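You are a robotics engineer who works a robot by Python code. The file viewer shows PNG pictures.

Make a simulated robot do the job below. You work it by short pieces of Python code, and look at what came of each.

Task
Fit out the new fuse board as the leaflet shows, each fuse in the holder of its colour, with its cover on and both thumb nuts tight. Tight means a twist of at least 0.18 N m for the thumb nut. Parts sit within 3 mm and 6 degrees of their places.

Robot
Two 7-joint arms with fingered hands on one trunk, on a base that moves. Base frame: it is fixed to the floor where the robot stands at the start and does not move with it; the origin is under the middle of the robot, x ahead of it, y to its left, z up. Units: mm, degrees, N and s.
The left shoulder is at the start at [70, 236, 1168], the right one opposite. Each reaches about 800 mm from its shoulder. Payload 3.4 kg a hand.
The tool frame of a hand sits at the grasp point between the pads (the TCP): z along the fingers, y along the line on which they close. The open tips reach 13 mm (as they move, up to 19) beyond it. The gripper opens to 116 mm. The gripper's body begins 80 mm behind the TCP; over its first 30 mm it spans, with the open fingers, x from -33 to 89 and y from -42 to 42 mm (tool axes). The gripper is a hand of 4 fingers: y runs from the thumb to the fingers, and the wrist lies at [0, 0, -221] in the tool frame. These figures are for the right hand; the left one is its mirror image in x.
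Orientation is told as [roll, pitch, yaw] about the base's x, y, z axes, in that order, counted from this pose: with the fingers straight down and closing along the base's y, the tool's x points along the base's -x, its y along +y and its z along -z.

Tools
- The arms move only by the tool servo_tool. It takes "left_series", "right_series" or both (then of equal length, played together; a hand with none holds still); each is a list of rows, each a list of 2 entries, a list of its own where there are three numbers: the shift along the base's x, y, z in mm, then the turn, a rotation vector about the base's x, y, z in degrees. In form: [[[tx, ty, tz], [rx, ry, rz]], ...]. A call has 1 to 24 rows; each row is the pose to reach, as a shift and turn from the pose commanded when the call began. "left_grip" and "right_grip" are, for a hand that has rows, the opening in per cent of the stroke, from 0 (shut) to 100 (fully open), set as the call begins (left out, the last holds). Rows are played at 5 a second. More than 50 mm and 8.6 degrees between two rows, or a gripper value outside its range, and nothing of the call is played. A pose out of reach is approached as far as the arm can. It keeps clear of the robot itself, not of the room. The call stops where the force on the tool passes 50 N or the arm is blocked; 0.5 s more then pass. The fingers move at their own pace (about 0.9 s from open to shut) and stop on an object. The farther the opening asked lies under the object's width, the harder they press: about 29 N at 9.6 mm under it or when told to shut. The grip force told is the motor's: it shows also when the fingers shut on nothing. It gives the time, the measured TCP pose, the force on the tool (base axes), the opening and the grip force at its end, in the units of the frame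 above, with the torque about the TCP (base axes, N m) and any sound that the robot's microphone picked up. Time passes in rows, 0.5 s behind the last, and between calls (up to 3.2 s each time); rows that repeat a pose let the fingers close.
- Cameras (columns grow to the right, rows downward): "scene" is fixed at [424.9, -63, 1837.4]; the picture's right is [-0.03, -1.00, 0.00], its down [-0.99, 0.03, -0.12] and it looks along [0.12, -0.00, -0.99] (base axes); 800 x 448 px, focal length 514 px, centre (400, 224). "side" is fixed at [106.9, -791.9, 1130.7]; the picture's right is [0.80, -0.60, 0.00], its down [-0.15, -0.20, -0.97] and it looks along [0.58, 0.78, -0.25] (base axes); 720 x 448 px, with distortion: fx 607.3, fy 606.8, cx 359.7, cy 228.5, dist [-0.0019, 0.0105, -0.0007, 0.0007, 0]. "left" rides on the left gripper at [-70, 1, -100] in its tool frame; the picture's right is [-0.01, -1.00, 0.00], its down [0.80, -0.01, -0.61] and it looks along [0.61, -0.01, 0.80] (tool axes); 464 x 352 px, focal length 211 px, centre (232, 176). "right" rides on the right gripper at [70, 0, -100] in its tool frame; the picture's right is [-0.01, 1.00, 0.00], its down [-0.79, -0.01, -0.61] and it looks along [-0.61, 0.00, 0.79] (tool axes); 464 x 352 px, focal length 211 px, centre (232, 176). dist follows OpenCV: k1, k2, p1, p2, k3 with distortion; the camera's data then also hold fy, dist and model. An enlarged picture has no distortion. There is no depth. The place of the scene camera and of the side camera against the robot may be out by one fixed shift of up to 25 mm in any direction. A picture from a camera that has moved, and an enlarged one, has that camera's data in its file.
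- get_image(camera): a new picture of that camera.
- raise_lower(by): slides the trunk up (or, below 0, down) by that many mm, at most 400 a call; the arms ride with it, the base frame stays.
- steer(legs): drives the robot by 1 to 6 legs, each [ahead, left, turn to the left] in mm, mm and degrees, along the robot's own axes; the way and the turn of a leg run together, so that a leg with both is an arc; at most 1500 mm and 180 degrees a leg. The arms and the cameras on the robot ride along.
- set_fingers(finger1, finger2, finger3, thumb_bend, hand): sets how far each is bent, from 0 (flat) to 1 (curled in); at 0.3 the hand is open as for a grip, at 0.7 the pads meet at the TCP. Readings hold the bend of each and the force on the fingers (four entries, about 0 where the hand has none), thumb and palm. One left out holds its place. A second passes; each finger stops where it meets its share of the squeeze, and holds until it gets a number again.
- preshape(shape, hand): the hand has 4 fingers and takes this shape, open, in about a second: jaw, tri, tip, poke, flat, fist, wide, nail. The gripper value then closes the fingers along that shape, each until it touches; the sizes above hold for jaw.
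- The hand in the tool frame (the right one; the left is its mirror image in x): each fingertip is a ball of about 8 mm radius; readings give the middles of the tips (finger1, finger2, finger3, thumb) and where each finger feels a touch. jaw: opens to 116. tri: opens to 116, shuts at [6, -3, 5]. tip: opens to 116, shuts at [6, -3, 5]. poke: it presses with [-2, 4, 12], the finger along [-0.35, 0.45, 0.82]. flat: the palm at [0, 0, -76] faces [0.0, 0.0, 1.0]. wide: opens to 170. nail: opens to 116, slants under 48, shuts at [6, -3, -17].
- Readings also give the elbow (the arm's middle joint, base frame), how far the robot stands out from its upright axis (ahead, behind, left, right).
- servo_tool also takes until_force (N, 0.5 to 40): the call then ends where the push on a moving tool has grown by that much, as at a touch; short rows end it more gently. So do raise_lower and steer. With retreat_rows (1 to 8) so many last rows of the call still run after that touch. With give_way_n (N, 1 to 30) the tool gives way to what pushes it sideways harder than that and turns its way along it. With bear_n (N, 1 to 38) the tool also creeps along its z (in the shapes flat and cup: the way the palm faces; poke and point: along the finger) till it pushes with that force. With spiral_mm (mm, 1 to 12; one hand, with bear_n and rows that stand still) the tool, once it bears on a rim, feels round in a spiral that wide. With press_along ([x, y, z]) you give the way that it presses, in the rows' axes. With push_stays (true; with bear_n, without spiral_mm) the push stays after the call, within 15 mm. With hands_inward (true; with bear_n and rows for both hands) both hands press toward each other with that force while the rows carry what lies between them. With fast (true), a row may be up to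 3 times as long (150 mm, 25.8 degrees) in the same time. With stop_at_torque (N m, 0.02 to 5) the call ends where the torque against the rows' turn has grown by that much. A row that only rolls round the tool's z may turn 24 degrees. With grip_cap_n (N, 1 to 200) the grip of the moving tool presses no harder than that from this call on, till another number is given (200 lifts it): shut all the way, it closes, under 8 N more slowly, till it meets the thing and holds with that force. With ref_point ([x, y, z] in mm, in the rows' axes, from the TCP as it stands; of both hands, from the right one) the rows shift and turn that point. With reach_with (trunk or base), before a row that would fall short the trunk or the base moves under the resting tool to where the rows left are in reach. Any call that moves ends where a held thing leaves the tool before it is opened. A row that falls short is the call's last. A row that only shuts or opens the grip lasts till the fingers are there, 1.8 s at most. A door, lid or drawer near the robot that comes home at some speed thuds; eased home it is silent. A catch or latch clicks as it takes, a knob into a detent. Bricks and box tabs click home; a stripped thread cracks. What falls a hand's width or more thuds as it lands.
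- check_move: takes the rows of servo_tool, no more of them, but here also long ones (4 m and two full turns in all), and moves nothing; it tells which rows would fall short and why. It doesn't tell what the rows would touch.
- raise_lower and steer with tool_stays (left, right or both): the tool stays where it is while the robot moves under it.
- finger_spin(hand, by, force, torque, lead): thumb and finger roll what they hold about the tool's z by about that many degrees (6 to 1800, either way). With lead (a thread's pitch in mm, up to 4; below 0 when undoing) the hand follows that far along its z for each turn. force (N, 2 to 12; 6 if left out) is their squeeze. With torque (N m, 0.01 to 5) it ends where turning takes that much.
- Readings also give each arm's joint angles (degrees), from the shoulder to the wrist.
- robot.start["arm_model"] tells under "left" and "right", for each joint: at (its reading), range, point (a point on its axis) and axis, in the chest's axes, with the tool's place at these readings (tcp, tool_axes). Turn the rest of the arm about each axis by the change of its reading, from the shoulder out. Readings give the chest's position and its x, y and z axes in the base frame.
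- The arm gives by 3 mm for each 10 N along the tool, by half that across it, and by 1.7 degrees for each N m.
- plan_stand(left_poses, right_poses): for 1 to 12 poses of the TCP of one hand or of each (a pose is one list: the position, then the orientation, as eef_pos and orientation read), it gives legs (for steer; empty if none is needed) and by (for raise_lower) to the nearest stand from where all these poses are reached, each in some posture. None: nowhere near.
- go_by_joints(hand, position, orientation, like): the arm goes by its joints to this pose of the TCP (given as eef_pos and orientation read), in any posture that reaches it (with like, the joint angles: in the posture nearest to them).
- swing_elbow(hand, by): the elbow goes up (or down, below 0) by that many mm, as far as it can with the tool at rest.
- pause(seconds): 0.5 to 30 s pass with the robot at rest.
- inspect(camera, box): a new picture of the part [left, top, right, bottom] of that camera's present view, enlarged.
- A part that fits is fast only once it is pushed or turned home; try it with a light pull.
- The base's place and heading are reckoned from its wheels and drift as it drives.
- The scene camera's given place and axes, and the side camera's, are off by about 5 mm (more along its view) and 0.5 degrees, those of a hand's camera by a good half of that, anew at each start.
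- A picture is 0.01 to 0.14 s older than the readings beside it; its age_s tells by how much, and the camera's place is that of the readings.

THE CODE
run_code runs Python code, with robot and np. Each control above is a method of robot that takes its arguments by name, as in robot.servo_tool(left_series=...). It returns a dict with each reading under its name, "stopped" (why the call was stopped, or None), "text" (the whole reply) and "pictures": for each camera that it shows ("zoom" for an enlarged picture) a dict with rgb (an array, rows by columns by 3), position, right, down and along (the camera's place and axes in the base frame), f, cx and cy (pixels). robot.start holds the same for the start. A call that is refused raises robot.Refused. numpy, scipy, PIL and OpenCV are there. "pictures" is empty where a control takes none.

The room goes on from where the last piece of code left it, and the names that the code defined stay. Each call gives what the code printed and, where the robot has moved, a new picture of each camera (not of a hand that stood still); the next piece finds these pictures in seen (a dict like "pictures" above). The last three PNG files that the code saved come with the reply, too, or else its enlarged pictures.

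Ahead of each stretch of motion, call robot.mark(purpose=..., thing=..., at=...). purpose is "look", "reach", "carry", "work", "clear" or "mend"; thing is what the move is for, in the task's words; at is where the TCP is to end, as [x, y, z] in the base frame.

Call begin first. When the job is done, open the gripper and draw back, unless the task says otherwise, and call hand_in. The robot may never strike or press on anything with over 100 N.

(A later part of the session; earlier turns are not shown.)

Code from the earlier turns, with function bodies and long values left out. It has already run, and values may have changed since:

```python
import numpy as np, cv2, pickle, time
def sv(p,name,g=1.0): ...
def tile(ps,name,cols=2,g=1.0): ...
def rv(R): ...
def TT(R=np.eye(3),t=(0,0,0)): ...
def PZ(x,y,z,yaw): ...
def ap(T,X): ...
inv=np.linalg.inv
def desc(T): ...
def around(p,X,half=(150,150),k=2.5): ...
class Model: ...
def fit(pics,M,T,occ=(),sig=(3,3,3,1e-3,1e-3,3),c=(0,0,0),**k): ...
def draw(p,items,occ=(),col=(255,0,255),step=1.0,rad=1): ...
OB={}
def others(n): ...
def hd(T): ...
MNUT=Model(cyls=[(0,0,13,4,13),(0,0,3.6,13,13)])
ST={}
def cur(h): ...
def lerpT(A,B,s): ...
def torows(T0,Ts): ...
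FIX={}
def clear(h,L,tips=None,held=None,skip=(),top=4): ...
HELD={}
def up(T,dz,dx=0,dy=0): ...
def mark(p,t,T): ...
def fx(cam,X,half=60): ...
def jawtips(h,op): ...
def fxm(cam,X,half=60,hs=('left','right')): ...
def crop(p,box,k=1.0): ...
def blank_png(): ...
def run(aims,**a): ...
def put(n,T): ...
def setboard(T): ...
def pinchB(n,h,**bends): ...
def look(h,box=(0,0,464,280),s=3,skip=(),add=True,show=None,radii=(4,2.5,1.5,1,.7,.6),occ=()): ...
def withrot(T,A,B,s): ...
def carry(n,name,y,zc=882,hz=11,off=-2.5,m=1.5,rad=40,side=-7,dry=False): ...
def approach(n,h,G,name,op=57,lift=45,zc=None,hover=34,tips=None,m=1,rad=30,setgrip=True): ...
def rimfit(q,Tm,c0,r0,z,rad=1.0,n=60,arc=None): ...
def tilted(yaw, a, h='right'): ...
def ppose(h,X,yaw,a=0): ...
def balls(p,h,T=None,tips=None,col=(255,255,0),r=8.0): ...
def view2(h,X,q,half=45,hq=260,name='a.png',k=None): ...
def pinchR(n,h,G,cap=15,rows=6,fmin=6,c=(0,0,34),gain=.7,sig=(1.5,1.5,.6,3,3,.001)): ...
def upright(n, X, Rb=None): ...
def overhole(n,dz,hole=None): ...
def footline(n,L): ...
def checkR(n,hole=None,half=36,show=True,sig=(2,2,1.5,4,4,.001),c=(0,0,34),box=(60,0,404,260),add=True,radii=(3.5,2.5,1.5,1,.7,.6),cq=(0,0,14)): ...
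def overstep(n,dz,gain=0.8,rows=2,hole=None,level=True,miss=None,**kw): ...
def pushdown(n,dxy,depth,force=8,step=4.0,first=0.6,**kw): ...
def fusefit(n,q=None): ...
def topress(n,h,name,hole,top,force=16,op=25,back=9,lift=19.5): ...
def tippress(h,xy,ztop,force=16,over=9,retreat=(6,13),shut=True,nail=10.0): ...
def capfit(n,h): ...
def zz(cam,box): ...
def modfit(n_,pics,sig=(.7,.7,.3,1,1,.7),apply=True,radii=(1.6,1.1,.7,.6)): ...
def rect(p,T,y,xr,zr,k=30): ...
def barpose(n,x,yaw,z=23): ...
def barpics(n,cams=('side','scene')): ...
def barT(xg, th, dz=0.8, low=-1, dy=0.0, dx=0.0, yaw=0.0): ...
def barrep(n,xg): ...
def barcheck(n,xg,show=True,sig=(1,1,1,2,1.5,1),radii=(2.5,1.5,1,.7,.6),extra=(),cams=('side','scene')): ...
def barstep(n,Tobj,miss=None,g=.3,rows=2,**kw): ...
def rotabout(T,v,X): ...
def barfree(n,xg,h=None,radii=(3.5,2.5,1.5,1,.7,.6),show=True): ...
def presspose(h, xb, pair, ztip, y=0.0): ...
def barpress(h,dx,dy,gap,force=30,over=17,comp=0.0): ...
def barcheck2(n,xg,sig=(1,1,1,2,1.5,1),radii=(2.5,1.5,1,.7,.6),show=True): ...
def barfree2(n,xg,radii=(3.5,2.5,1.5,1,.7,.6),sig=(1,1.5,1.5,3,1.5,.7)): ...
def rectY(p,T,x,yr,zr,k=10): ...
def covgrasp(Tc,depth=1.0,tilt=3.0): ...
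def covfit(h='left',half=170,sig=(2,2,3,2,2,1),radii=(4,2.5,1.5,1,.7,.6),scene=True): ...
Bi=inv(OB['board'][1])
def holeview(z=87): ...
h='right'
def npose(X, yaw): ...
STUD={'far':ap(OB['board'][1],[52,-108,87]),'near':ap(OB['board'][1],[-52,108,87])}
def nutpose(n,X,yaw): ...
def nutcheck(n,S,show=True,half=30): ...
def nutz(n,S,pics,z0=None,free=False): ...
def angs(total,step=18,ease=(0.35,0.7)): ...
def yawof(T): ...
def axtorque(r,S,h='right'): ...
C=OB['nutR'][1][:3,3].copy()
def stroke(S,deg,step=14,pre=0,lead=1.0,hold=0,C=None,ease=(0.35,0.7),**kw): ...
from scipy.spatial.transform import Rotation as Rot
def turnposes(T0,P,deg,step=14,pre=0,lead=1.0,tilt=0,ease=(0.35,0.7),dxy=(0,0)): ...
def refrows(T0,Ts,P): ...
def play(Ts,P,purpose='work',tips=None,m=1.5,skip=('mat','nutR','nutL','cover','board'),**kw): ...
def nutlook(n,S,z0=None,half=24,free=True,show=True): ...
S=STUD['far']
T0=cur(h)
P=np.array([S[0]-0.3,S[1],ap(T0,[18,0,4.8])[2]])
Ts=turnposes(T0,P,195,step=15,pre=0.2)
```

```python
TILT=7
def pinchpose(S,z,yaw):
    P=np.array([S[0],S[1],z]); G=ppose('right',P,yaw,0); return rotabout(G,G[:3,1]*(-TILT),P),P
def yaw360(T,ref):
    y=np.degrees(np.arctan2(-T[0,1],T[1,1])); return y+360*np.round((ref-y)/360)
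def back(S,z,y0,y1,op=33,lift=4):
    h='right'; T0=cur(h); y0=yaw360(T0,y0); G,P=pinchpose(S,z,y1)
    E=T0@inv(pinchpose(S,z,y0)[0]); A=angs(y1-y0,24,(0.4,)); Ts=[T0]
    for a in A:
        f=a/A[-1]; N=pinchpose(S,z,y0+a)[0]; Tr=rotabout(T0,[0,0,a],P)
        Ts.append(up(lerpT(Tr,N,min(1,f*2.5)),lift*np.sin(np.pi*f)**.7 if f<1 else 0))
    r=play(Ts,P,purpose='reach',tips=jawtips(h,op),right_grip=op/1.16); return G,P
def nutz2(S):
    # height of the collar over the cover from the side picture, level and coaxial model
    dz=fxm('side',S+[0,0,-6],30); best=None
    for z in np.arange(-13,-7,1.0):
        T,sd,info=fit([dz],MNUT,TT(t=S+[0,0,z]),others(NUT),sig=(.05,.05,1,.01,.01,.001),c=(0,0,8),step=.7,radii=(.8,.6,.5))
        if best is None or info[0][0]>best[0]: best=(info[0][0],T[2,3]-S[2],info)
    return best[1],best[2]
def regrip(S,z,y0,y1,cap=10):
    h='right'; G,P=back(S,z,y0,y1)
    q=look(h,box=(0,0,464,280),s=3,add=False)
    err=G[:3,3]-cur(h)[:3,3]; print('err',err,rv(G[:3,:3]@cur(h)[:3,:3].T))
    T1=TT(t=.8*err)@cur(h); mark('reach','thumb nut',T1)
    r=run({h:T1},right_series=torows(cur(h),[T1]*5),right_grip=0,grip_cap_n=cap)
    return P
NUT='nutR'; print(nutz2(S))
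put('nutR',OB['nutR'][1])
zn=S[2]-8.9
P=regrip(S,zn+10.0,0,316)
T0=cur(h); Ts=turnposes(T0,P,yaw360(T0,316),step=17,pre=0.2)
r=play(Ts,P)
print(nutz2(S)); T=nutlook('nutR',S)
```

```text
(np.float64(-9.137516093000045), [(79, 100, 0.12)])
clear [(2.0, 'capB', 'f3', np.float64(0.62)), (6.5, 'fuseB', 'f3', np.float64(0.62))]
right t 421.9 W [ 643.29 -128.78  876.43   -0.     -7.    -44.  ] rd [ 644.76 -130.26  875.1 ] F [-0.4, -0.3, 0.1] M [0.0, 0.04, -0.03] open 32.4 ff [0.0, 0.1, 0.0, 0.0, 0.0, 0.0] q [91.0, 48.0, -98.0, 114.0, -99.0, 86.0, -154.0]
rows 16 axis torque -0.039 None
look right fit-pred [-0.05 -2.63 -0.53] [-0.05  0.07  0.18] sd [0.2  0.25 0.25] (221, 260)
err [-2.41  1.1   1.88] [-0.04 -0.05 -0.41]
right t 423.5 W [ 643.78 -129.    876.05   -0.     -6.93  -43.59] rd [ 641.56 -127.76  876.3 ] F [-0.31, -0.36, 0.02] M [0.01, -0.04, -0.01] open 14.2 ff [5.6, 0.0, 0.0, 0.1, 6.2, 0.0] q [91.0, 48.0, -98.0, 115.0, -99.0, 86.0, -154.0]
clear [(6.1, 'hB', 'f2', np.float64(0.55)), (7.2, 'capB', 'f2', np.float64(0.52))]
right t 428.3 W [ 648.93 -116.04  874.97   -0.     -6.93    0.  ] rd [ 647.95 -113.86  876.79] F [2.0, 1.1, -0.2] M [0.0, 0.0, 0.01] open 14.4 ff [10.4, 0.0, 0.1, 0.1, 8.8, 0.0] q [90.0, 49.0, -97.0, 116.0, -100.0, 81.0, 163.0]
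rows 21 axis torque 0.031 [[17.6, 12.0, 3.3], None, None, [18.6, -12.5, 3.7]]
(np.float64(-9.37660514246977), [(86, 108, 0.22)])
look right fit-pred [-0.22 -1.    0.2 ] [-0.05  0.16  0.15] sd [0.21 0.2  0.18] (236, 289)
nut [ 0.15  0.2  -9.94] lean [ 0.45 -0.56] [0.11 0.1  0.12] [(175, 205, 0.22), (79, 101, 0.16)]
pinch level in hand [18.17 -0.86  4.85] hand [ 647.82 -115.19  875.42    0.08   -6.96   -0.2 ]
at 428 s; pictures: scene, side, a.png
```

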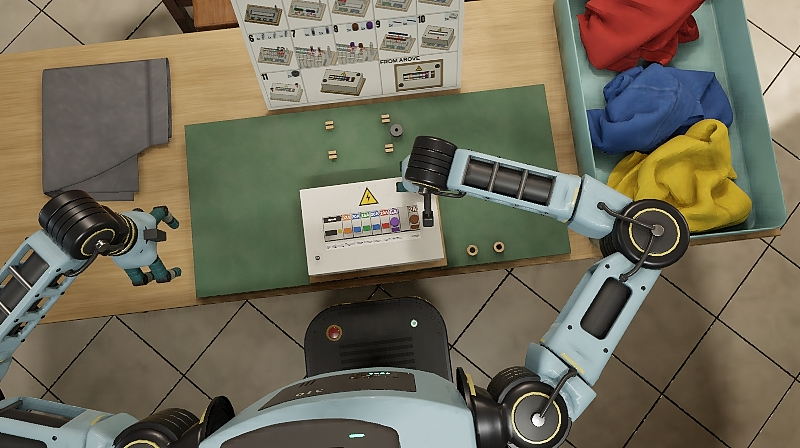

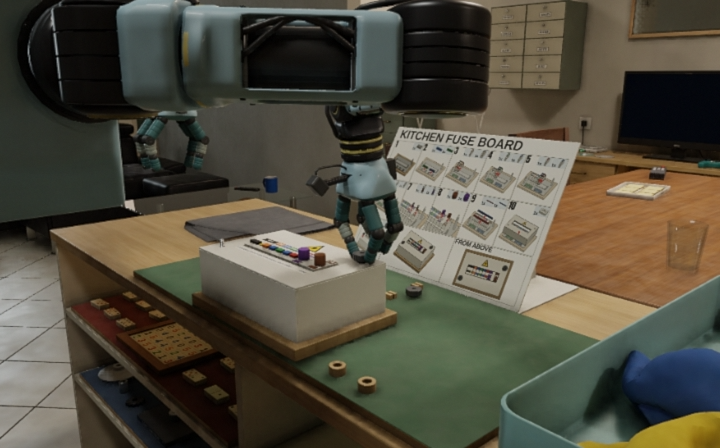

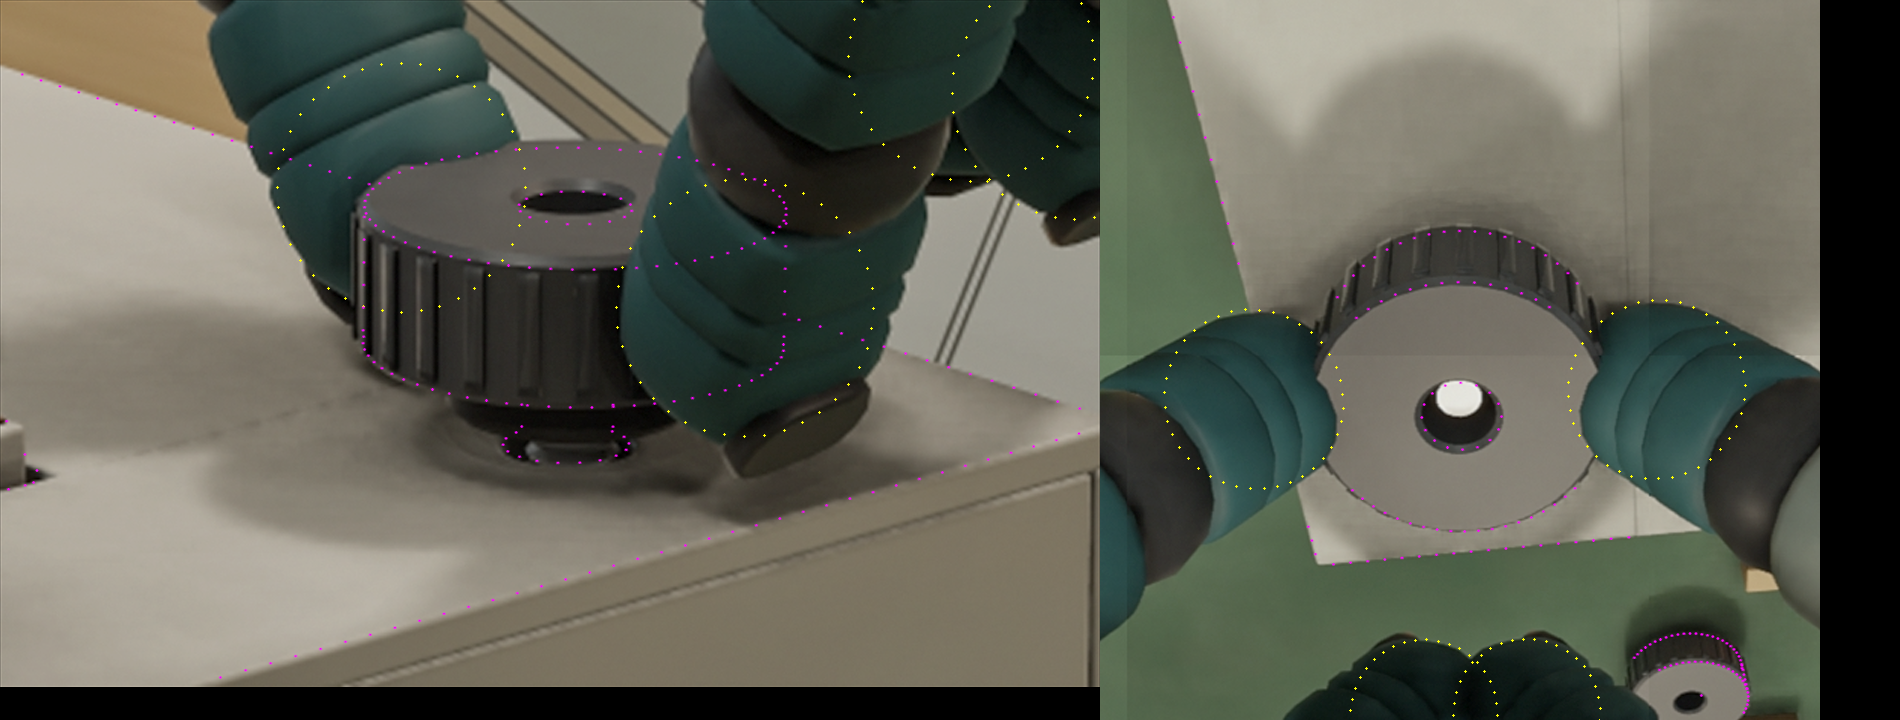

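```python
def regrip(S,z,y0,y1,cap=10,lift=11,rows=5):
    h='right'; G,P=back(S,z,y0,y1,lift=lift)
    q=look(h,box=(0,0,464,280),s=3,add=False)
    err=G[:3,3]-cur(h)[:3,3]; print('err',err,rv(G[:3,:3]@cur(h)[:3,:3].T))
    T1=TT(t=.75*err)@cur(h); mark('reach','thumb nut',T1)
    r=run({h:T1},right_series=torows(cur(h),[T1]*rows),right_grip=0,grip_cap_n=cap)
    ST['right_fit']=TT(t=.25*err)@cur(h)
    return P
zn=S[2]-9.8
for k in range(2):
    P=regrip(S,zn+10.6,0,318)
    T0=cur(h); Ts=turnposes(T0,P,yaw360(T0,316),step=17,pre=0.0)
    r=play(Ts,P); zn-=0.88
    T=nutlook('nutR',S,z0=zn-S[2])
    if abs(axtorque(r,P))>0.1: break
```

```text
clear [(5.2, 'capB', 'f3', np.float64(0.62)), (10.4, 'fuseB', 'f3', np.float64(0.62))]
right t 433.0 W [ 643.73 -128.32  876.13   -0.     -7.    -42.  ] rd [ 643.16 -127.66  876.4 ] F [-0.7, 0.1, 0.3] M [0.0, -0.01, -0.02] open 34.1 ff [0.1, 0.1, 0.0, 0.0, 0.0, 0.1] q [92.0, 47.0, -100.0, 115.0, -99.0, 85.0, -155.0]
rows 16 axis torque -0.027 None
look right fit-pred [ 0.48 -1.44 -0.32] [-0.03  0.03  0.2 ] sd [0.21 0.26 0.25] (215, 253)
err [-0.48 -0.14  0.05] [0.24 0.12 0.05]
right t 435.0 W [ 643.85 -128.28  876.11   -0.1    -7.24  -42.03] rd [ 641.06 -127.76  876.4 ] F [0.3, 0.04, 0.2] M [-0.01, -0.01, -0.03] open 13.4 ff [1.1, 0.0, 0.0, 0.0, 0.6, 0.1] q [92.0, 48.0, -100.0, 115.0, -99.0, 85.0, -154.0]
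clear [(5.7, 'hB', 'f3', np.float64(0.5)), (7.6, 'capB', 'f2', np.float64(0.52))]
right t 439.8 W [ 648.43 -116.07  875.24   -0.1    -7.24    0.01] rd [ 647.15 -116.56  874.89] F [0.6, -0.3, 0.2] M [0.01, -0.03, 0.05] open 14.7 ff [8.6, 0.0, 0.1, 0.0, 9.4, 0.0] q [88.0, 50.0, -95.0, 116.0, -101.0, 82.0, 163.0]
rows 21 axis torque 0.045 [[17.5, 13.1, 3.3], None, None, [18.7, -12.1, 3.7]]
look right fit-pred [-0.59 -0.07  0.2 ] [-0.01 -0.08  0.08] sd [0.22 0.22 0.18] (235, 278)
nut [  0.01  -0.02 -10.51] lean [ 0.11 -1.91] [0.1 0.1 0.1] [(173, 202, 0.16), (108, 117, 0.14)]
pinch level in hand [18.28 -0.58  4.74] hand [ 647.7  -115.79  874.86   -0.04   -7.31    0.17]
clear [(4.6, 'capB', 'f3', np.float64(0.62)), (9.7, 'fuseB', 'f3', np.float64(0.62))]
right t 444.1 W [ 643.73 -128.32  875.25   -0.     -7.    -42.  ] rd [ 642.16 -127.96  876.7 ] F [-0.2, -0.3, -0.6] M [0.0, -0.03, 0.01] open 34.4 ff [0.1, 0.0, 0.0, 0.1, 0.1, 0.0] q [91.0, 48.0, -98.0, 115.0, -99.0, 86.0, -155.0]
rows 16 axis torque 0.003 None
look right fit-pred [ 0.62 -0.47 -0.14] [ 0.02 -0.05  0.28] sd [0.23 0.27 0.25] (202, 247)
err [0.06 0.54 0.04] [ 0.11 -0.25  0.16]
right t 446.4 W [ 643.72 -128.45  875.24   -0.25   -6.89  -42.13] rd [ 642.26 -128.06  874.3 ] F [-0.02, -0.2, 0.12] M [-0.02, 0.01, 0.02] open 15.4 ff [0.8, 0.0, 0.0, 0.0, 0.8, 0.0] q [91.0, 48.0, -98.0, 115.0, -99.0, 86.0, -155.0]
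clear [(4.5, 'hB', 'f2', np.float64(0.55)), (7.4, 'capB', 'f3', np.float64(0.42))]
right t 451.2 W [ 648.43 -116.03  874.36   -0.25   -6.89    0.03] rd [ 649.35 -115.76  874.  ] F [-2.5, 0.0, -0.3] M [-0.03, -0.01, 0.02] open 13.6 ff [9.1, 0.0, 0.0, 0.1, 9.0, 0.0] q [88.0, 49.0, -95.0, 116.0, -101.0, 82.0, 162.0]
rows 21 axis torque 0.02 [[17.8, 12.9, 4.2], None, None, [18.5, -11.8, 3.6]]
look right fit-pred [ 0.72 -0.21  0.42] [0.03 0.15 0.03] sd [0.21 0.21 0.18] (242, 288)
nut [  0.04   0.23 -11.6 ] lean [-0.14 -0.67] [0.11 0.1  0.12] [(161, 211, 0.23), (101, 117, 0.13)]
pinch level in hand [19.18  0.1   5.77] hand [ 648.52 -116.1   874.74    0.13   -6.77   -0.09]
at 451 s; pictures: scene, side, a.png
```

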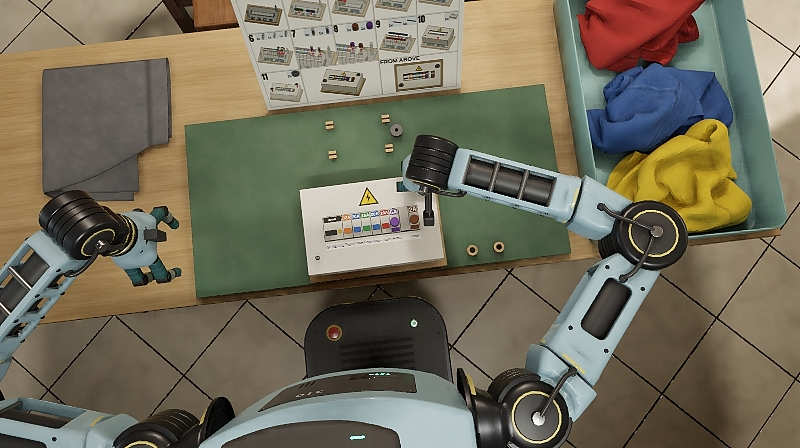

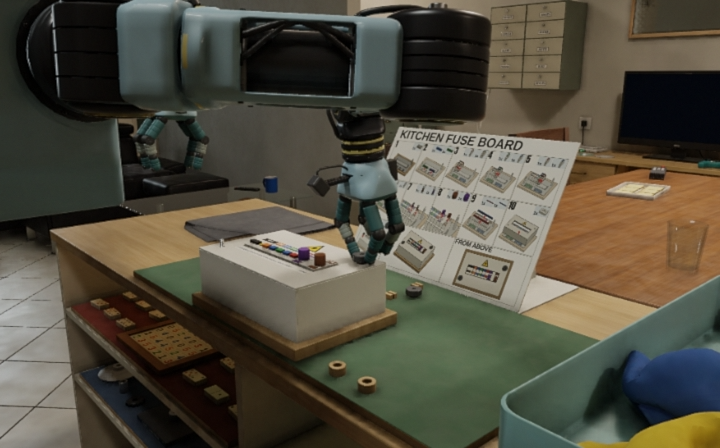

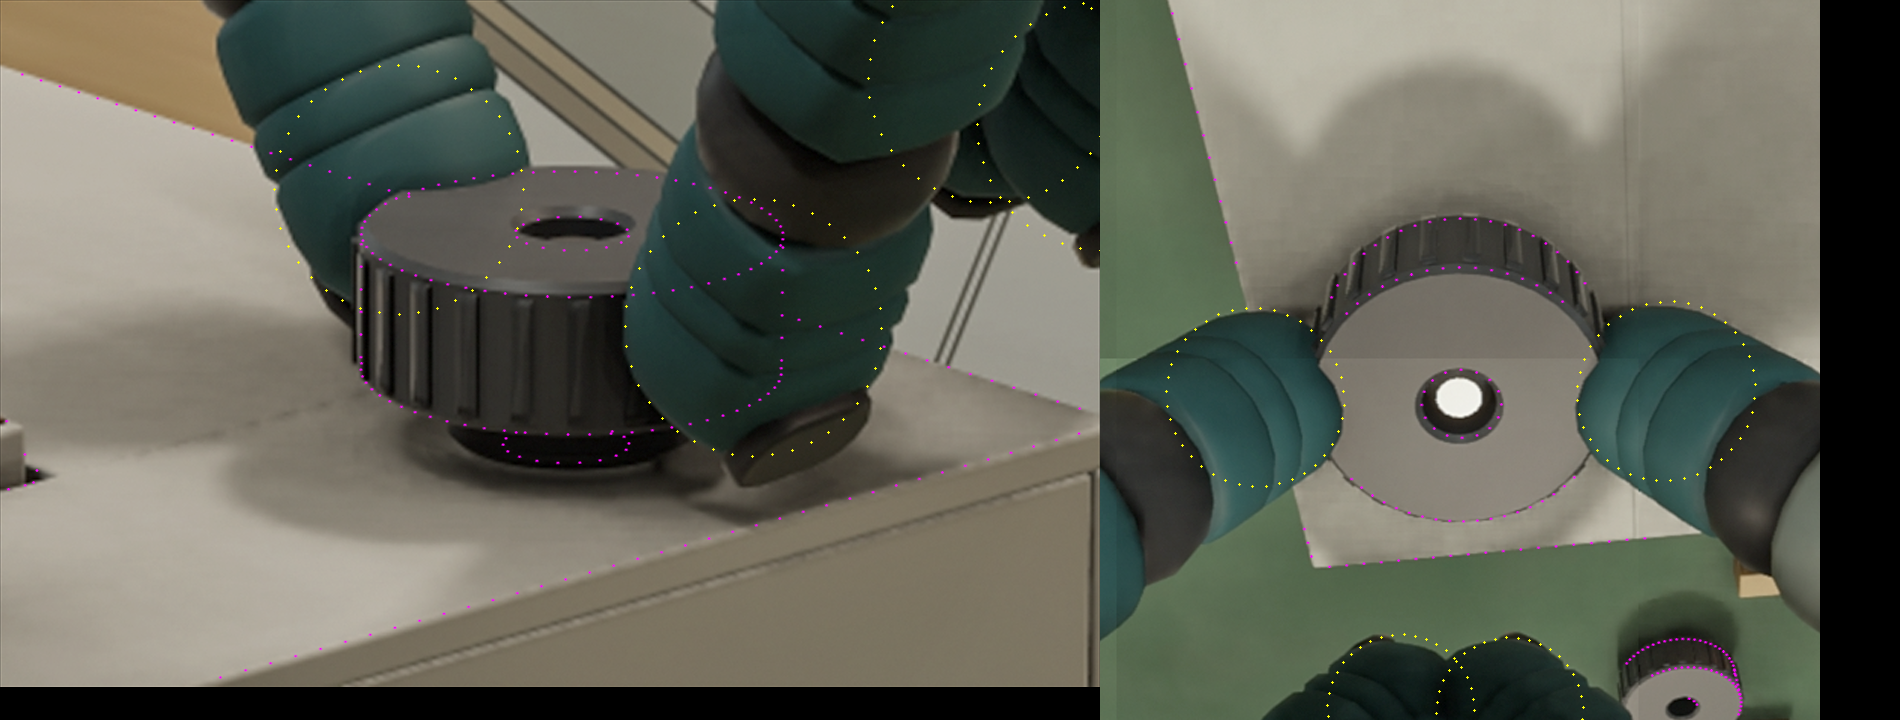

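```python
zn=S[2]-11.6
P=regrip(S,zn+11.3,0,318,cap=17,rows=6)
T0=cur(h); Ts=turnposes(T0,P,180,step=17,pre=0.0,lead=0.6)
r=play(Ts,P,stop_at_torque=0.17)
if not r['stopped']:
    T0=cur(h); Ts=turnposes(T0,P,yaw360(T0,138),step=8.2,pre=0.0,lead=0.6,ease=(0.6,))
    r=play(Ts,P,stop_at_torque=0.2)
T=nutlook('nutR',S,z0=-12.4)
```

```text
clear [(4.5, 'capB', 'f3', np.float64(0.62)), (9.6, 'fuseB', 'f3', np.float64(0.62))]
right t 455.7 W [ 643.73 -128.32  875.03    0.     -7.    -42.  ] rd [ 643.16 -128.76  875.5 ] F [-0.1, 0.1, 0.2] M [0.01, 0.0, -0.03] open 33.8 ff [0.1, 0.0, 0.0, 0.1, 0.0, 0.0] q [91.0, 48.0, -98.0, 115.0, -100.0, 86.0, -155.0]
rows 16 axis torque -0.03 None
look right fit-pred [ 0.52 -1.28 -0.25] [0.   0.08 0.15] sd [0.22 0.26 0.25] (205, 245)
err [-0.59  0.85 -0.28] [ 0.19  0.24 -0.13]
right t 458.0 W [ 643.88 -128.53  875.1     0.01   -7.31  -41.88] rd [ 642.96 -129.06  874.9 ] F [0.29, -0.52, 0.04] M [-0.03, -0.03, 0.0] open 14.7 ff [16.0, 0.0, 0.0, 0.0, 16.3, 0.1] q [91.0, 48.0, -98.0, 115.0, -100.0, 86.0, -155.0]
clear [(6.8, 'hB', 'f2', np.float64(0.92)), (8.5, 'capB', 'f3', np.float64(0.74))]
right t 461.1 W [ 616.55 -103.84  874.73    0.01   -7.31  138.12] rd [ 616.55 -103.26  874.59] F [2.1, 0.4, 0.7] M [0.03, 0.05, 0.05] open 14.7 ff [15.8, 0.0, 0.0, 0.0, 18.2, 0.0] q [85.0, 49.0, -92.0, 112.0, -89.0, 83.0, 20.0]
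rows 13 axis torque 0.019 [[19.1, 13.1, 4.8], None, None, [19.3, -12.6, 4.1]]
clear [(7.2, 'hB', 'f2', np.float64(0.0)), (9.5, 'blank', 'f2', np.float64(0.06))]
right t 464.7 W [ 644.13 -105.01  872.52    0.24   -7.12   34.75] rd [ 645.95 -104.56  873.89] F [0.6, -0.1, 0.3] M [-0.02, 0.01, 0.19] open 14.8 ff [18.4, 0.0, 0.1, 0.1, 18.4, 0.0] q [87.0, 50.0, -94.0, 116.0, -99.0, 79.0, 126.0]
   >> stopped in row 14 (right hand): the torque grew by the amount asked; the commanded pose is now the measured one
rows 18 axis torque 0.182 [[17.9, 13.1, 5.2], None, None, [18.8, -13.0, 4.4]]
look right fit-pred [1.05 0.15 1.  ] [0.05 0.14 0.24] sd [0.16 0.16 0.11] (601, 703)
nut [  0.21   0.33 -12.17] lean [-0.62 -1.15] [0.09 0.09 0.07] [(201, 205, 0.07), (187, 198, 0.15)]
pinch level in hand [19.36 -0.56  5.02] hand [ 645.18 -104.86  873.52    0.36   -7.03   34.98]
at 465 s; pictures: scene, right, side, a.png
```

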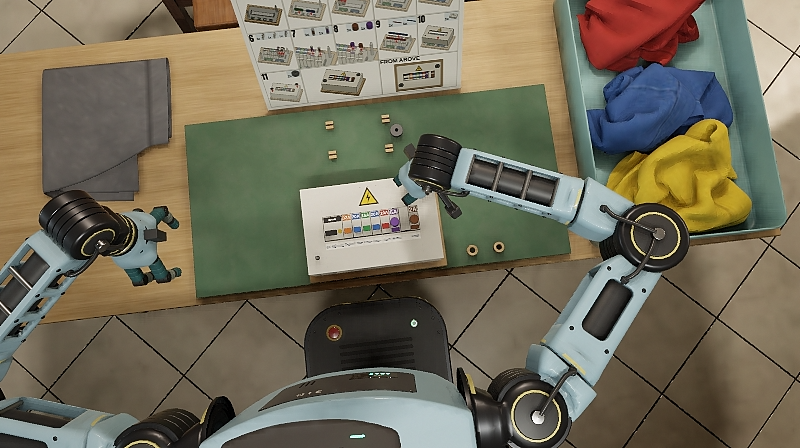

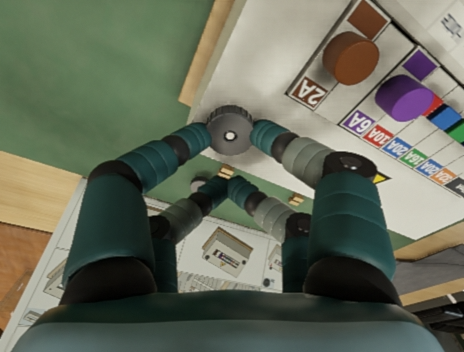

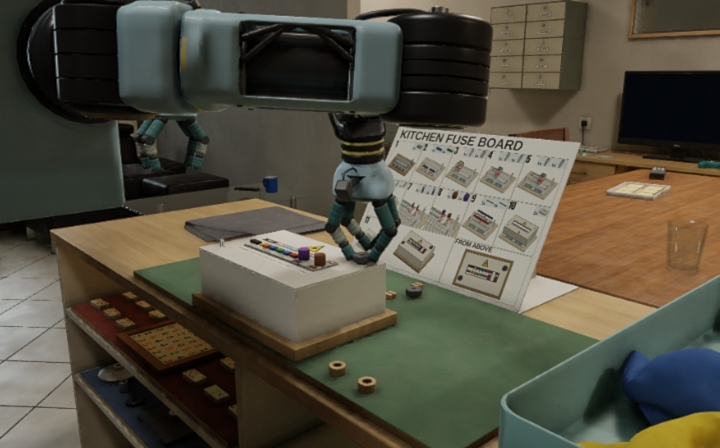

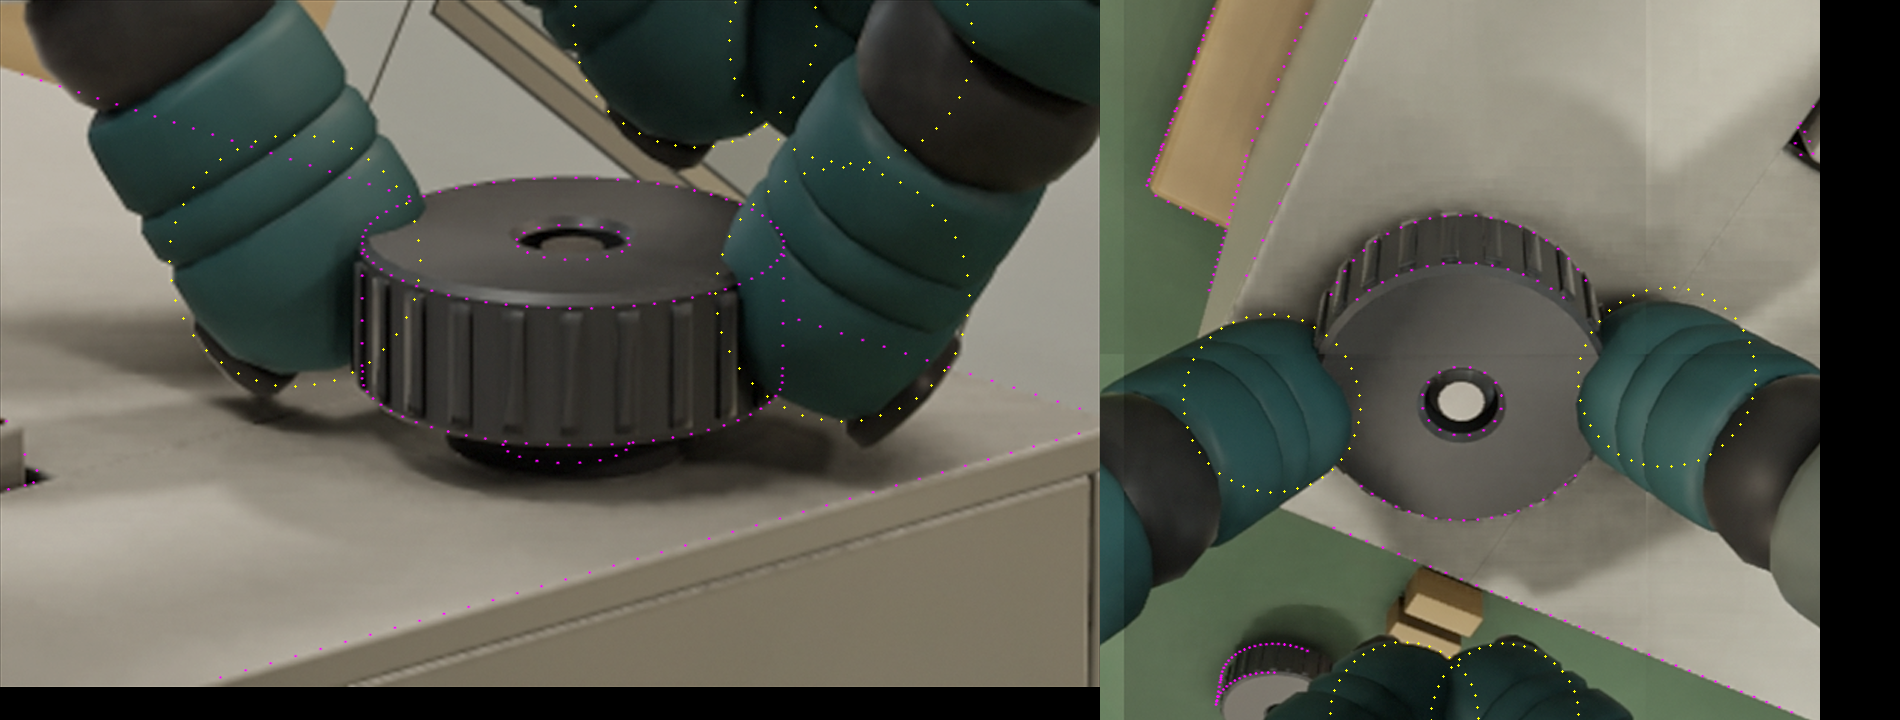

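```python
def knurl(S):
    X=S+[0,0,-5]; p=fx('side',X,20); return around(p,X,(60,36),6)
k0=knurl(S); y0=yaw360(cur(h),35)
T0=cur(h); P=np.array([S[0],S[1],ap(T0,[19,0,4.8])[2]])
Ts=turnposes(T0,P,14,step=2,pre=0.0,lead=0,ease=())
r=play(Ts,P,stop_at_torque=0.09)
print(y0,yaw360(cur(h),35),r['text'].split('\n')[0])
k1=knurl(S); tile([k0,k1],'a.png',g=.55)
```

```text
clear [(11.6, 'bbar', 'f1', np.float64(0.0)), (14.5, 'hB', 'f1', np.float64(0.0))]
right t 465.9 W [ 645.36 -106.47  873.01    0.16   -6.97   31.35] rd [ 644.85 -106.06  873.49] F [-0.6, -0.3, 1.5] M [-0.04, 0.01, 0.26] open 14.8 ff [19.1, 0.0, 0.0, 0.0, 19.6, 0.1] q [86.0, 50.0, -94.0, 116.0, -99.0, 80.0, 130.0]
   >> stopped in row 4 (right hand): the torque grew by the amount asked; the commanded pose is now the measured one
rows 7 axis torque 0.261 [[17.6, 13.0, 4.6], None, None, [18.5, -13.2, 3.8]]
35.020428061462795 31.36609789967543 clock: 465.9
at 466 s; pictures: scene, right, side, a.png
```

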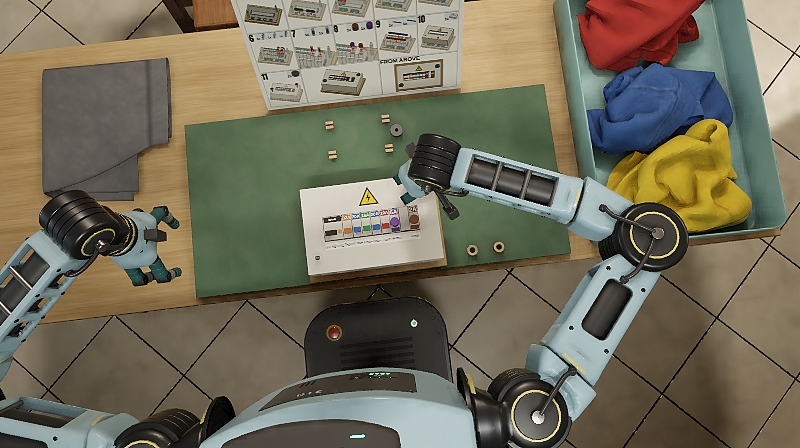

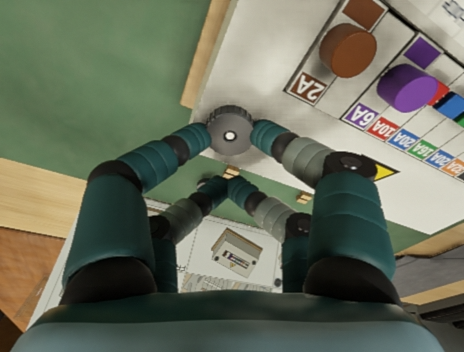

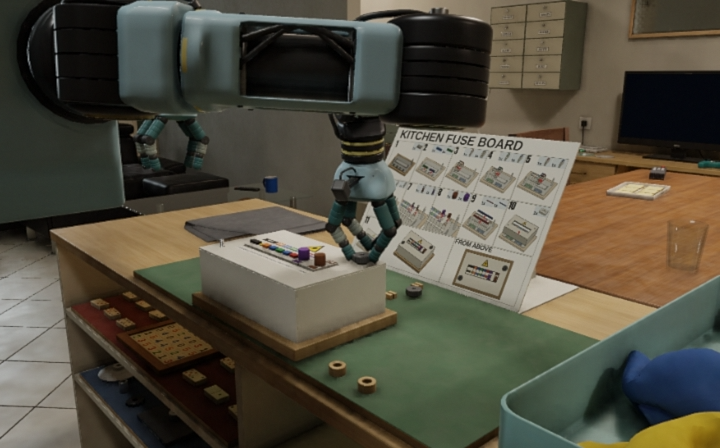

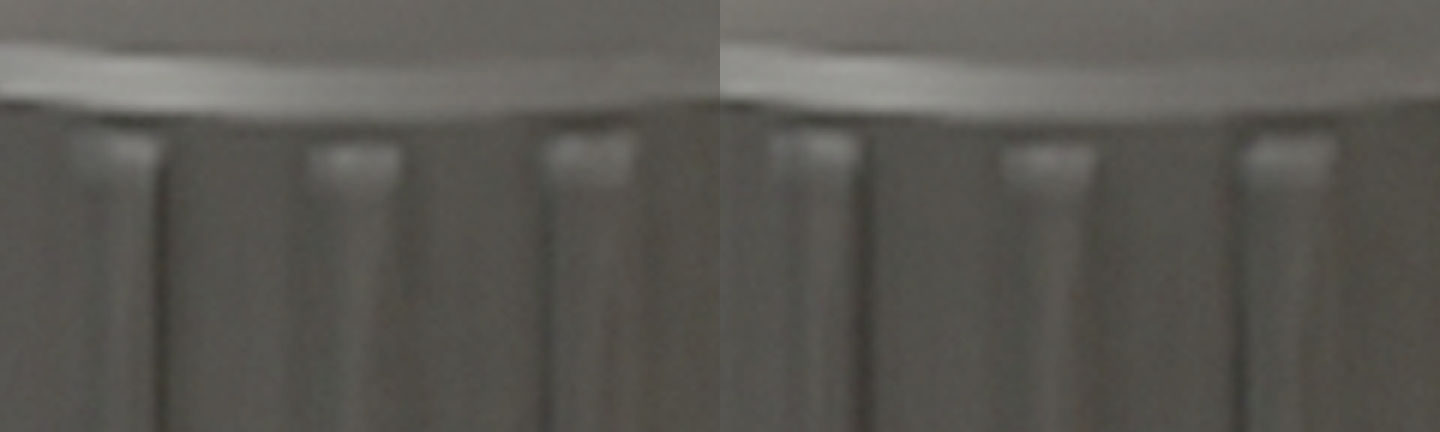

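```python
OB['nutR'][1]=TT(t=S+[0,0,-12.4])
print([ (k,type(v)) for k,v in FIX.items()] if isinstance(FIX,dict) else FIX)
X=ap(OB['nutL'][1],[0,0,10]); p=fx('scene',X,70)
def hit(p,u,v,z):
    d=p['along']+p['right']*(u-p['cx'])/p['f']+p['down']*(v-p['cy'])/p['f']; return p['position']+d*(z-p['position'][2])/d[2]
im=p['rgb'].astype(float); m=((im[...,0]-im[...,2])>35)&(im[...,0]>im[...,1]+8)
n_,lab,st,cen=cv2.connectedComponentsWithStats(cv2.morphologyEx(m.astype('uint8'),cv2.MORPH_CLOSE,np.ones((15,15),'uint8')))
for s_,c_ in zip(st[1:],cen[1:]):
    if s_[4]>300: print(hit(p,*c_,768),hit(p,s_[0],s_[1],768),hit(p,s_[0]+s_[2],s_[1]+s_[3],768))
sv(draw(p,[tuple(OB['nutL'])],step=1),'a.png',.8)
SN=STUD['near']
for TILT in(7,10,13):
    out=[]
    for y in(345,335,325,315,305,295,285):
        G,P=pinchpose(SN,SN[2]-12.4+11.3,y); c=clear(h,[G],skip=['mat','nutR','nutL','cover','board'])[0]; out.append((y,c[0],c[1]))
    print(TILT,out)
TILT=7
```

```text
[('leaflet', <class 'list'>), ('basket', <class 'tuple'>), ('mat', <class 'tuple'>), ('toggles', <class 'list'>)]
[863.5   43.51 768.  ] [868.67  80.98 768.  ] [856.16   6.87 768.  ]
[847.   -62.35 768.  ] [868.67  80.98 768.  ] [ 819.49 -217.45  768.  ]
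[803.11 -44.86 768.  ] [812.  -36.6 768. ] [793.31 -53.62 768.  ]
[791.61  74.36 768.  ] [801.44  81.87 768.  ] [781.29  65.4  768.  ]
[737.64 -50.65 768.  ] [747.28 -42.28 768.  ] [727.34 -59.48 768.  ]
[727.02  68.84 768.  ] [736.59  77.55 768.  ] [716.69  59.74 768.  ]
7 [(345, 6.9, 'main'), (335, 6.9, 'main'), (325, 6.8, 'main'), (315, 7.1, 'main'), (305, 8.8, 'main'), (295, 12.2, 'main'), (285, 16.7, 'main')]
10 [(345, 8.9, 'main'), (335, 8.9, 'main'), (325, 8.7, 'main'), (315, 9.0, 'main'), (305, 10.6, 'main'), (295, 13.8, 'main'), (285, 17.8, 'main')]
13 [(345, 10.8, 'main'), (335, 10.8, 'main'), (325, 10.7, 'main'), (315, 11.0, 'main'), (305, 12.5, 'main'), (295, 15.4, 'main'), (285, 17.8, 'main')]
at 466 s; pictures: a.png
```

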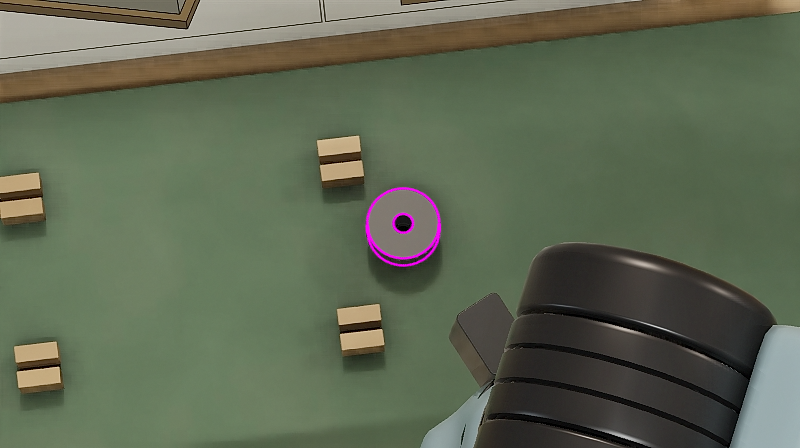

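```python
print(vars(FIX['toggles'][0]), desc(Bi@FIX['toggles'][1]))
X=ap(OB['board'][1],[-20,85,80]); p=fx('scene',X,50)
sv(draw(p,[tuple(FIX['toggles']),tuple(OB['main'])],step=1),'a.png',.8)
p2=fx('side',X,40); sv(draw(crop(p2,(0,0)+p2['rgb'].shape[1::-1],1.5),[tuple(FIX['toggles']),tuple(OB['main'])],step=1),'b.png',.8)
G,P=pinchpose(SN,SN[2]-12.4+11.3,334); print(ap(Bi@G,ST['right_tips']))
```

```text
{'boxes': [(array([-15.3, -33.7,  77. ]), array([ -4.3, -20.3,  82.2])), (array([-15.3, -15.7,  77. ]), array([-4.3, -2.3, 82.2])), (array([-15.3,   2.3,  77. ]), array([-4.3, 15.7, 82.2])), (array([-15.3,  20.3,  77. ]), array([-4.3, 33.7, 82.2])), (array([-15.3,  38.3,  77. ]), array([-4.3, 51.7, 82.2]))], 'edges': [(array([-15.3, -33.7,  77. ]), array([ -4.3, -33.7,  77. ])), (array([-15.3, -33.7,  82.2]), array([ -4.3, -33.7,  82.2])), (array([-15.3, -20.3,  77. ]), array([ -4.3, -20.3,  77. ])), (array([-15.3, -20.3,  82.2]), array([ -4.3, -20.3,  82.2])), (array([-15.3, -33.7,  77. ]), array([-15.3, -20.3,  77. ])), (array([ -4.3, -33.7,  77. ]), array([ -4.3, -20.3,  77. ])), (array([-15.3, -33.7,  82.2]), array([-15.3, -20.3,  82.2])), (array([ -4.3, -33.7,  82.2]), array([ -4.3, -20.3,  82.2])), (array([-15.3, -33.7,  77. ]), array([-15.3, -33.7,  82.2])), (array([-15.3, -20.3,  77. ]), array([-15.3, -20.3,  82.2])), (array([ -4.3, -33.7,  77. ]), array([ -4.3, -33.7,  82.2])), (array([ -4.3, -20.3,  77. ]), array([ -4.3, -20.3,  82.2])), (array([-15.3, -15.7,  77. ]), array([ -4.3, -15.7,  77. ])), (array([-15.3, -15.7,  82.2]), array([ -4.3, -15.7,  82.2])), (array([-15.3,  -2.3,  77. ]), array([-4.3, -2.3, 77. ])), (array([-15.3,  -2.3,  82.2]), array([-4.3, -2.3, 82.2])), (array([-15.3, -15.7,  77. ]), array([-15.3,  -2.3,  77. ])), (array([ -4.3, -15.7,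  77. ]), array([-4.3, -2.3, 77. ])), (array([-15.3, -15.7,  82.2]), array([-15.3,  -2.3,  82.2])), (array([ -4.3, -15.7,  82.2]), array([-4.3, -2.3, 82.2])), (array([-15.3, -15.7,  77. ]), array([-15.3, -15.7,  82.2])), (array([-15.3,  -2.3,  77. ]), array([-15.3,  -2.3,  82.2])), (array([ -4.3, -15.7,  77. ]), array([ -4.3, -15.7,  82.2])), (array([-4.3, -2.3, 77. ]), array([-4.3, -2.3, 82.2])), (array([-15.3,   2.3,  77. ]), array([-4.3,  2.3, 77. ])), (array([-15.3,   2.3,  82.2]), array([-4.3,  2.3, 82.2])), (array([-15.3,  15.7,  77. ]), array([-4.3, 15.7, 77. ])), (array([-15.3,  15.7,  82.2]), array([-4.3, 15.7, 82.2])), (array([-15.3,   2.3,  77. ]), array([-15.3,  15.7,  77. ])), (array([-4.3,  2.3, 77. ]), array([-4.3, 15.7, 77. ])), (array([-15.3,   2.3,  82.2]), array([-15.3,  15.7,  82.2])), (array([-4.3,  2.3, 82.2]), array([-4.3, 15.7, 82.2])), (array([-15.3,   2.3,  77. ]), array([-15.3,   2.3,  82.2])), (array([-15.3,  15.7,  77. ]), array([-15.3,  15.7,  82.2])), (array([-4.3,  2.3, 77. ]), array([-4.3,  2.3, 82.2])), (array([-4.3, 15.7, 77. ]), array([-4.3, 15.7, 82.2])), (array([-15.3,  20.3,  77. ]), array([-4.3, 20.3, 77. ])), (array([-15.3,  20.3,  82.2]), array([-4.3, 20.3, 82.2])), (array([-15.3,  33.7,  77. ]), array([-4.3, 33.7, 77. ])), (array([-15.3,  33.7,  82.2]), array([-4.3, 33.7, 82.2])), (array([-15.3,  20.3,  77. ]), array([-15.3,  33.7,  77. ])), (array([-4.3, 20.3, 77. ]), array([-4.3, 33.7, 77. ])), (array([-15.3,  20.3,  82.2]), array([-15.3,  33.7,  82.2])), (array([-4.3, 20.3, 82.2]), array([-4.3, 33.7, 82.2])), (array([-15.3,  20.3,  77. ]), array([-15.3,  20.3,  82.2])), (array([-15.3,  33.7,  77. ]), array([-15.3,  33.7,  82.2])), (array([-4.3, 20.3, 77. ]), array([-4.3, 20.3, 82.2])), (array([-4.3, 33.7, 77. ]), array([-4.3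, 33.7, 82.2])), (array([-15.3,  38.3,  77. ]), array([-4.3, 38.3, 77. ])), (array([-15.3,  38.3,  82.2]), array([-4.3, 38.3, 82.2])), (array([-15.3,  51.7,  77. ]), array([-4.3, 51.7, 77. ])), (array([-15.3,  51.7,  82.2]), array([-4.3, 51.7, 82.2])), (array([-15.3,  38.3,  77. ]), array([-15.3,  51.7,  77. ])), (array([-4.3, 38.3, 77. ]), array([-4.3, 51.7, 77. ])), (array([-15.3,  38.3,  82.2]), array([-15.3,  51.7,  82.2])), (array([-4.3, 38.3, 82.2]), array([-4.3, 51.7, 82.2])), (array([-15.3,  38.3,  77. ]), array([-15.3,  38.3,  82.2])), (array([-15.3,  51.7,  77. ]), array([-15.3,  51.7,  82.2])), (array([-4.3, 38.3, 77. ]), array([-4.3, 38.3, 82.2])), (array([-4.3, 51.7, 77. ]), array([-4.3, 51.7, 82.2]))], 'cyls': []} [ 0.1   0.02 -0.    0.   -0.    0.01]
[[-43.1  123.66  85.52]
 [-18.3   91.19  92.22]
 [-24.47  82.19  92.36]
 [-60.33  91.76  87.29]]
at 466 s; pictures: a.png, b.png
```

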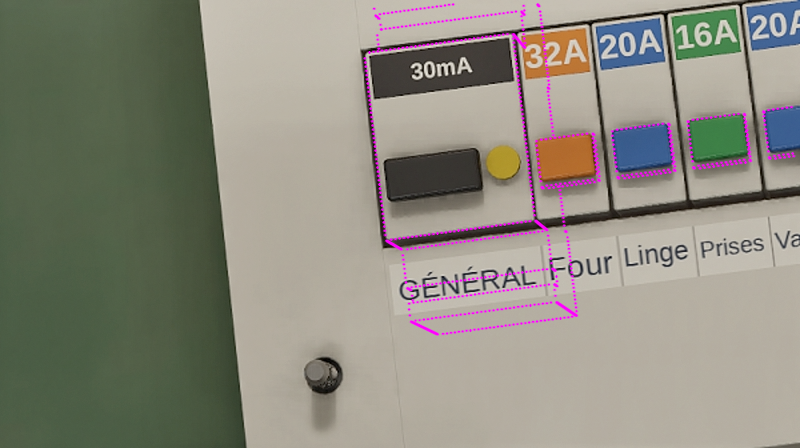

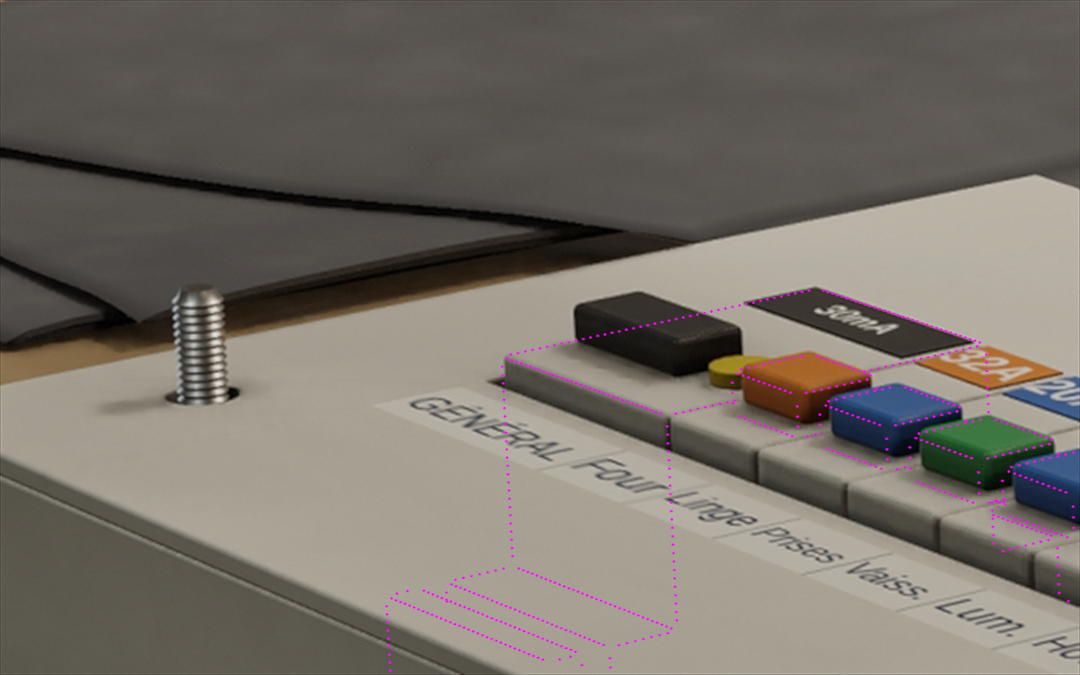

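```python
FIX['toggles'][0].boxes.append((np.array([-15.3,64.5,77.]),np.array([-4.3,88.,82.6])))
MR=Model(); MR.boxes=[(np.array([-10,-8.5,0.]),np.array([10,8.5,12.]))]
FIX['rest1']=[MR,PZ(802.7,-45,758,4)]; FIX['rest2']=[MR,PZ(737.5,-50.8,758,4)]
def tpose(P,yaw,tilt):
    G=ppose('right',P,yaw,0); return rotabout(G,G[:3,1]*(-tilt),np.asarray(P,float))
NL=OB['nutL'][1][:3,3]
for y in(262,266,270,274):
    print(y,clear(h,[tpose(NL+[0,0,10.6],y,10)],tips=jawtips(h,36),skip=['mat','nutL'])[:2])
from scipy.interpolate import PchipInterpolator as PC
T0=cur(h); P0=ap(T0,[19,0,4.7]); y0=yaw360(T0,31); P1=NL+[0,0,10.6+16]
kt=[0,1,3,5,11,14,16]
KP=np.array([P0,P0,P0+[0,0,22],P0+[18,3,36],[760,-75,865],[P1[0],P1[1],P1[2]+28],P1])
f=PC(kt,KP); fy=PC([0,2,4,13,15,16],[y0,y0,y0+22,y0+22+9*22,268,268])
E=inv(tpose(P0,y0,7))@T0
Ts=[tpose(f(t),float(fy(t)),7+3*t/16)@lerpT(E,np.eye(4),min(1,t/4)) for t in range(1,17)]
print(np.round(np.diff([y0]+[float(fy(t)) for t in range(1,17)])))
L=[lerpT(a,b,f_) for a,b in zip([T0]+Ts[:-1],Ts) for f_ in(.33,.67,1)]
print(clear(h,L[6:],tips=jawtips(h,36),skip=['mat'],top=6))
print(robot.check_move(right_series=refrows(T0,Ts,T0[:3,3]))['text'][:300])
```

```text
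262 [(-2.9, 'rest2', 'f4', np.float64(0.0)), (9.5, 'rest1', 'f1', np.float64(0.0))]
266 [(-1.2, 'rest2', 'f4', np.float64(0.0)), (7.5, 'rest1', 'f1', np.float64(0.0))]
270 [(0.6, 'rest2', 'f4', np.float64(0.0)), (5.6, 'rest1', 'f1', np.float64(0.0))]
274 [(2.5, 'rest2', 'f4', np.float64(0.0)), (3.7, 'rest1', 'f1', np.float64(0.0))]
[ 0.  0.  8. 14. 17. 21. 25. 26. 27. 26. 23. 19. 14. 11.  6.  0.]
[(8.2, 'nutR', 'f4', np.float64(0.0)), (9.2, 'rest2', 'f4', np.float64(1.0)), (10.7, 'nutL', 'f1', np.float64(1.0)), (13.2, 'rest1', 'f1', np.float64(1.0)), (15.6, 'cover', 'f1', np.float64(0.0)), (17.8, 'board', 'f4', np.float64(0.0))]
every row is in reach
right fingertips at the last pose, as now bent (base frame): [[797.0, -68.0, 789.0], [780.0, -104.0, 797.0], [770.0, -104.0, 797.0], [761.0, -68.0, 790.0]]
at 466 s; pictures: scene, side
```

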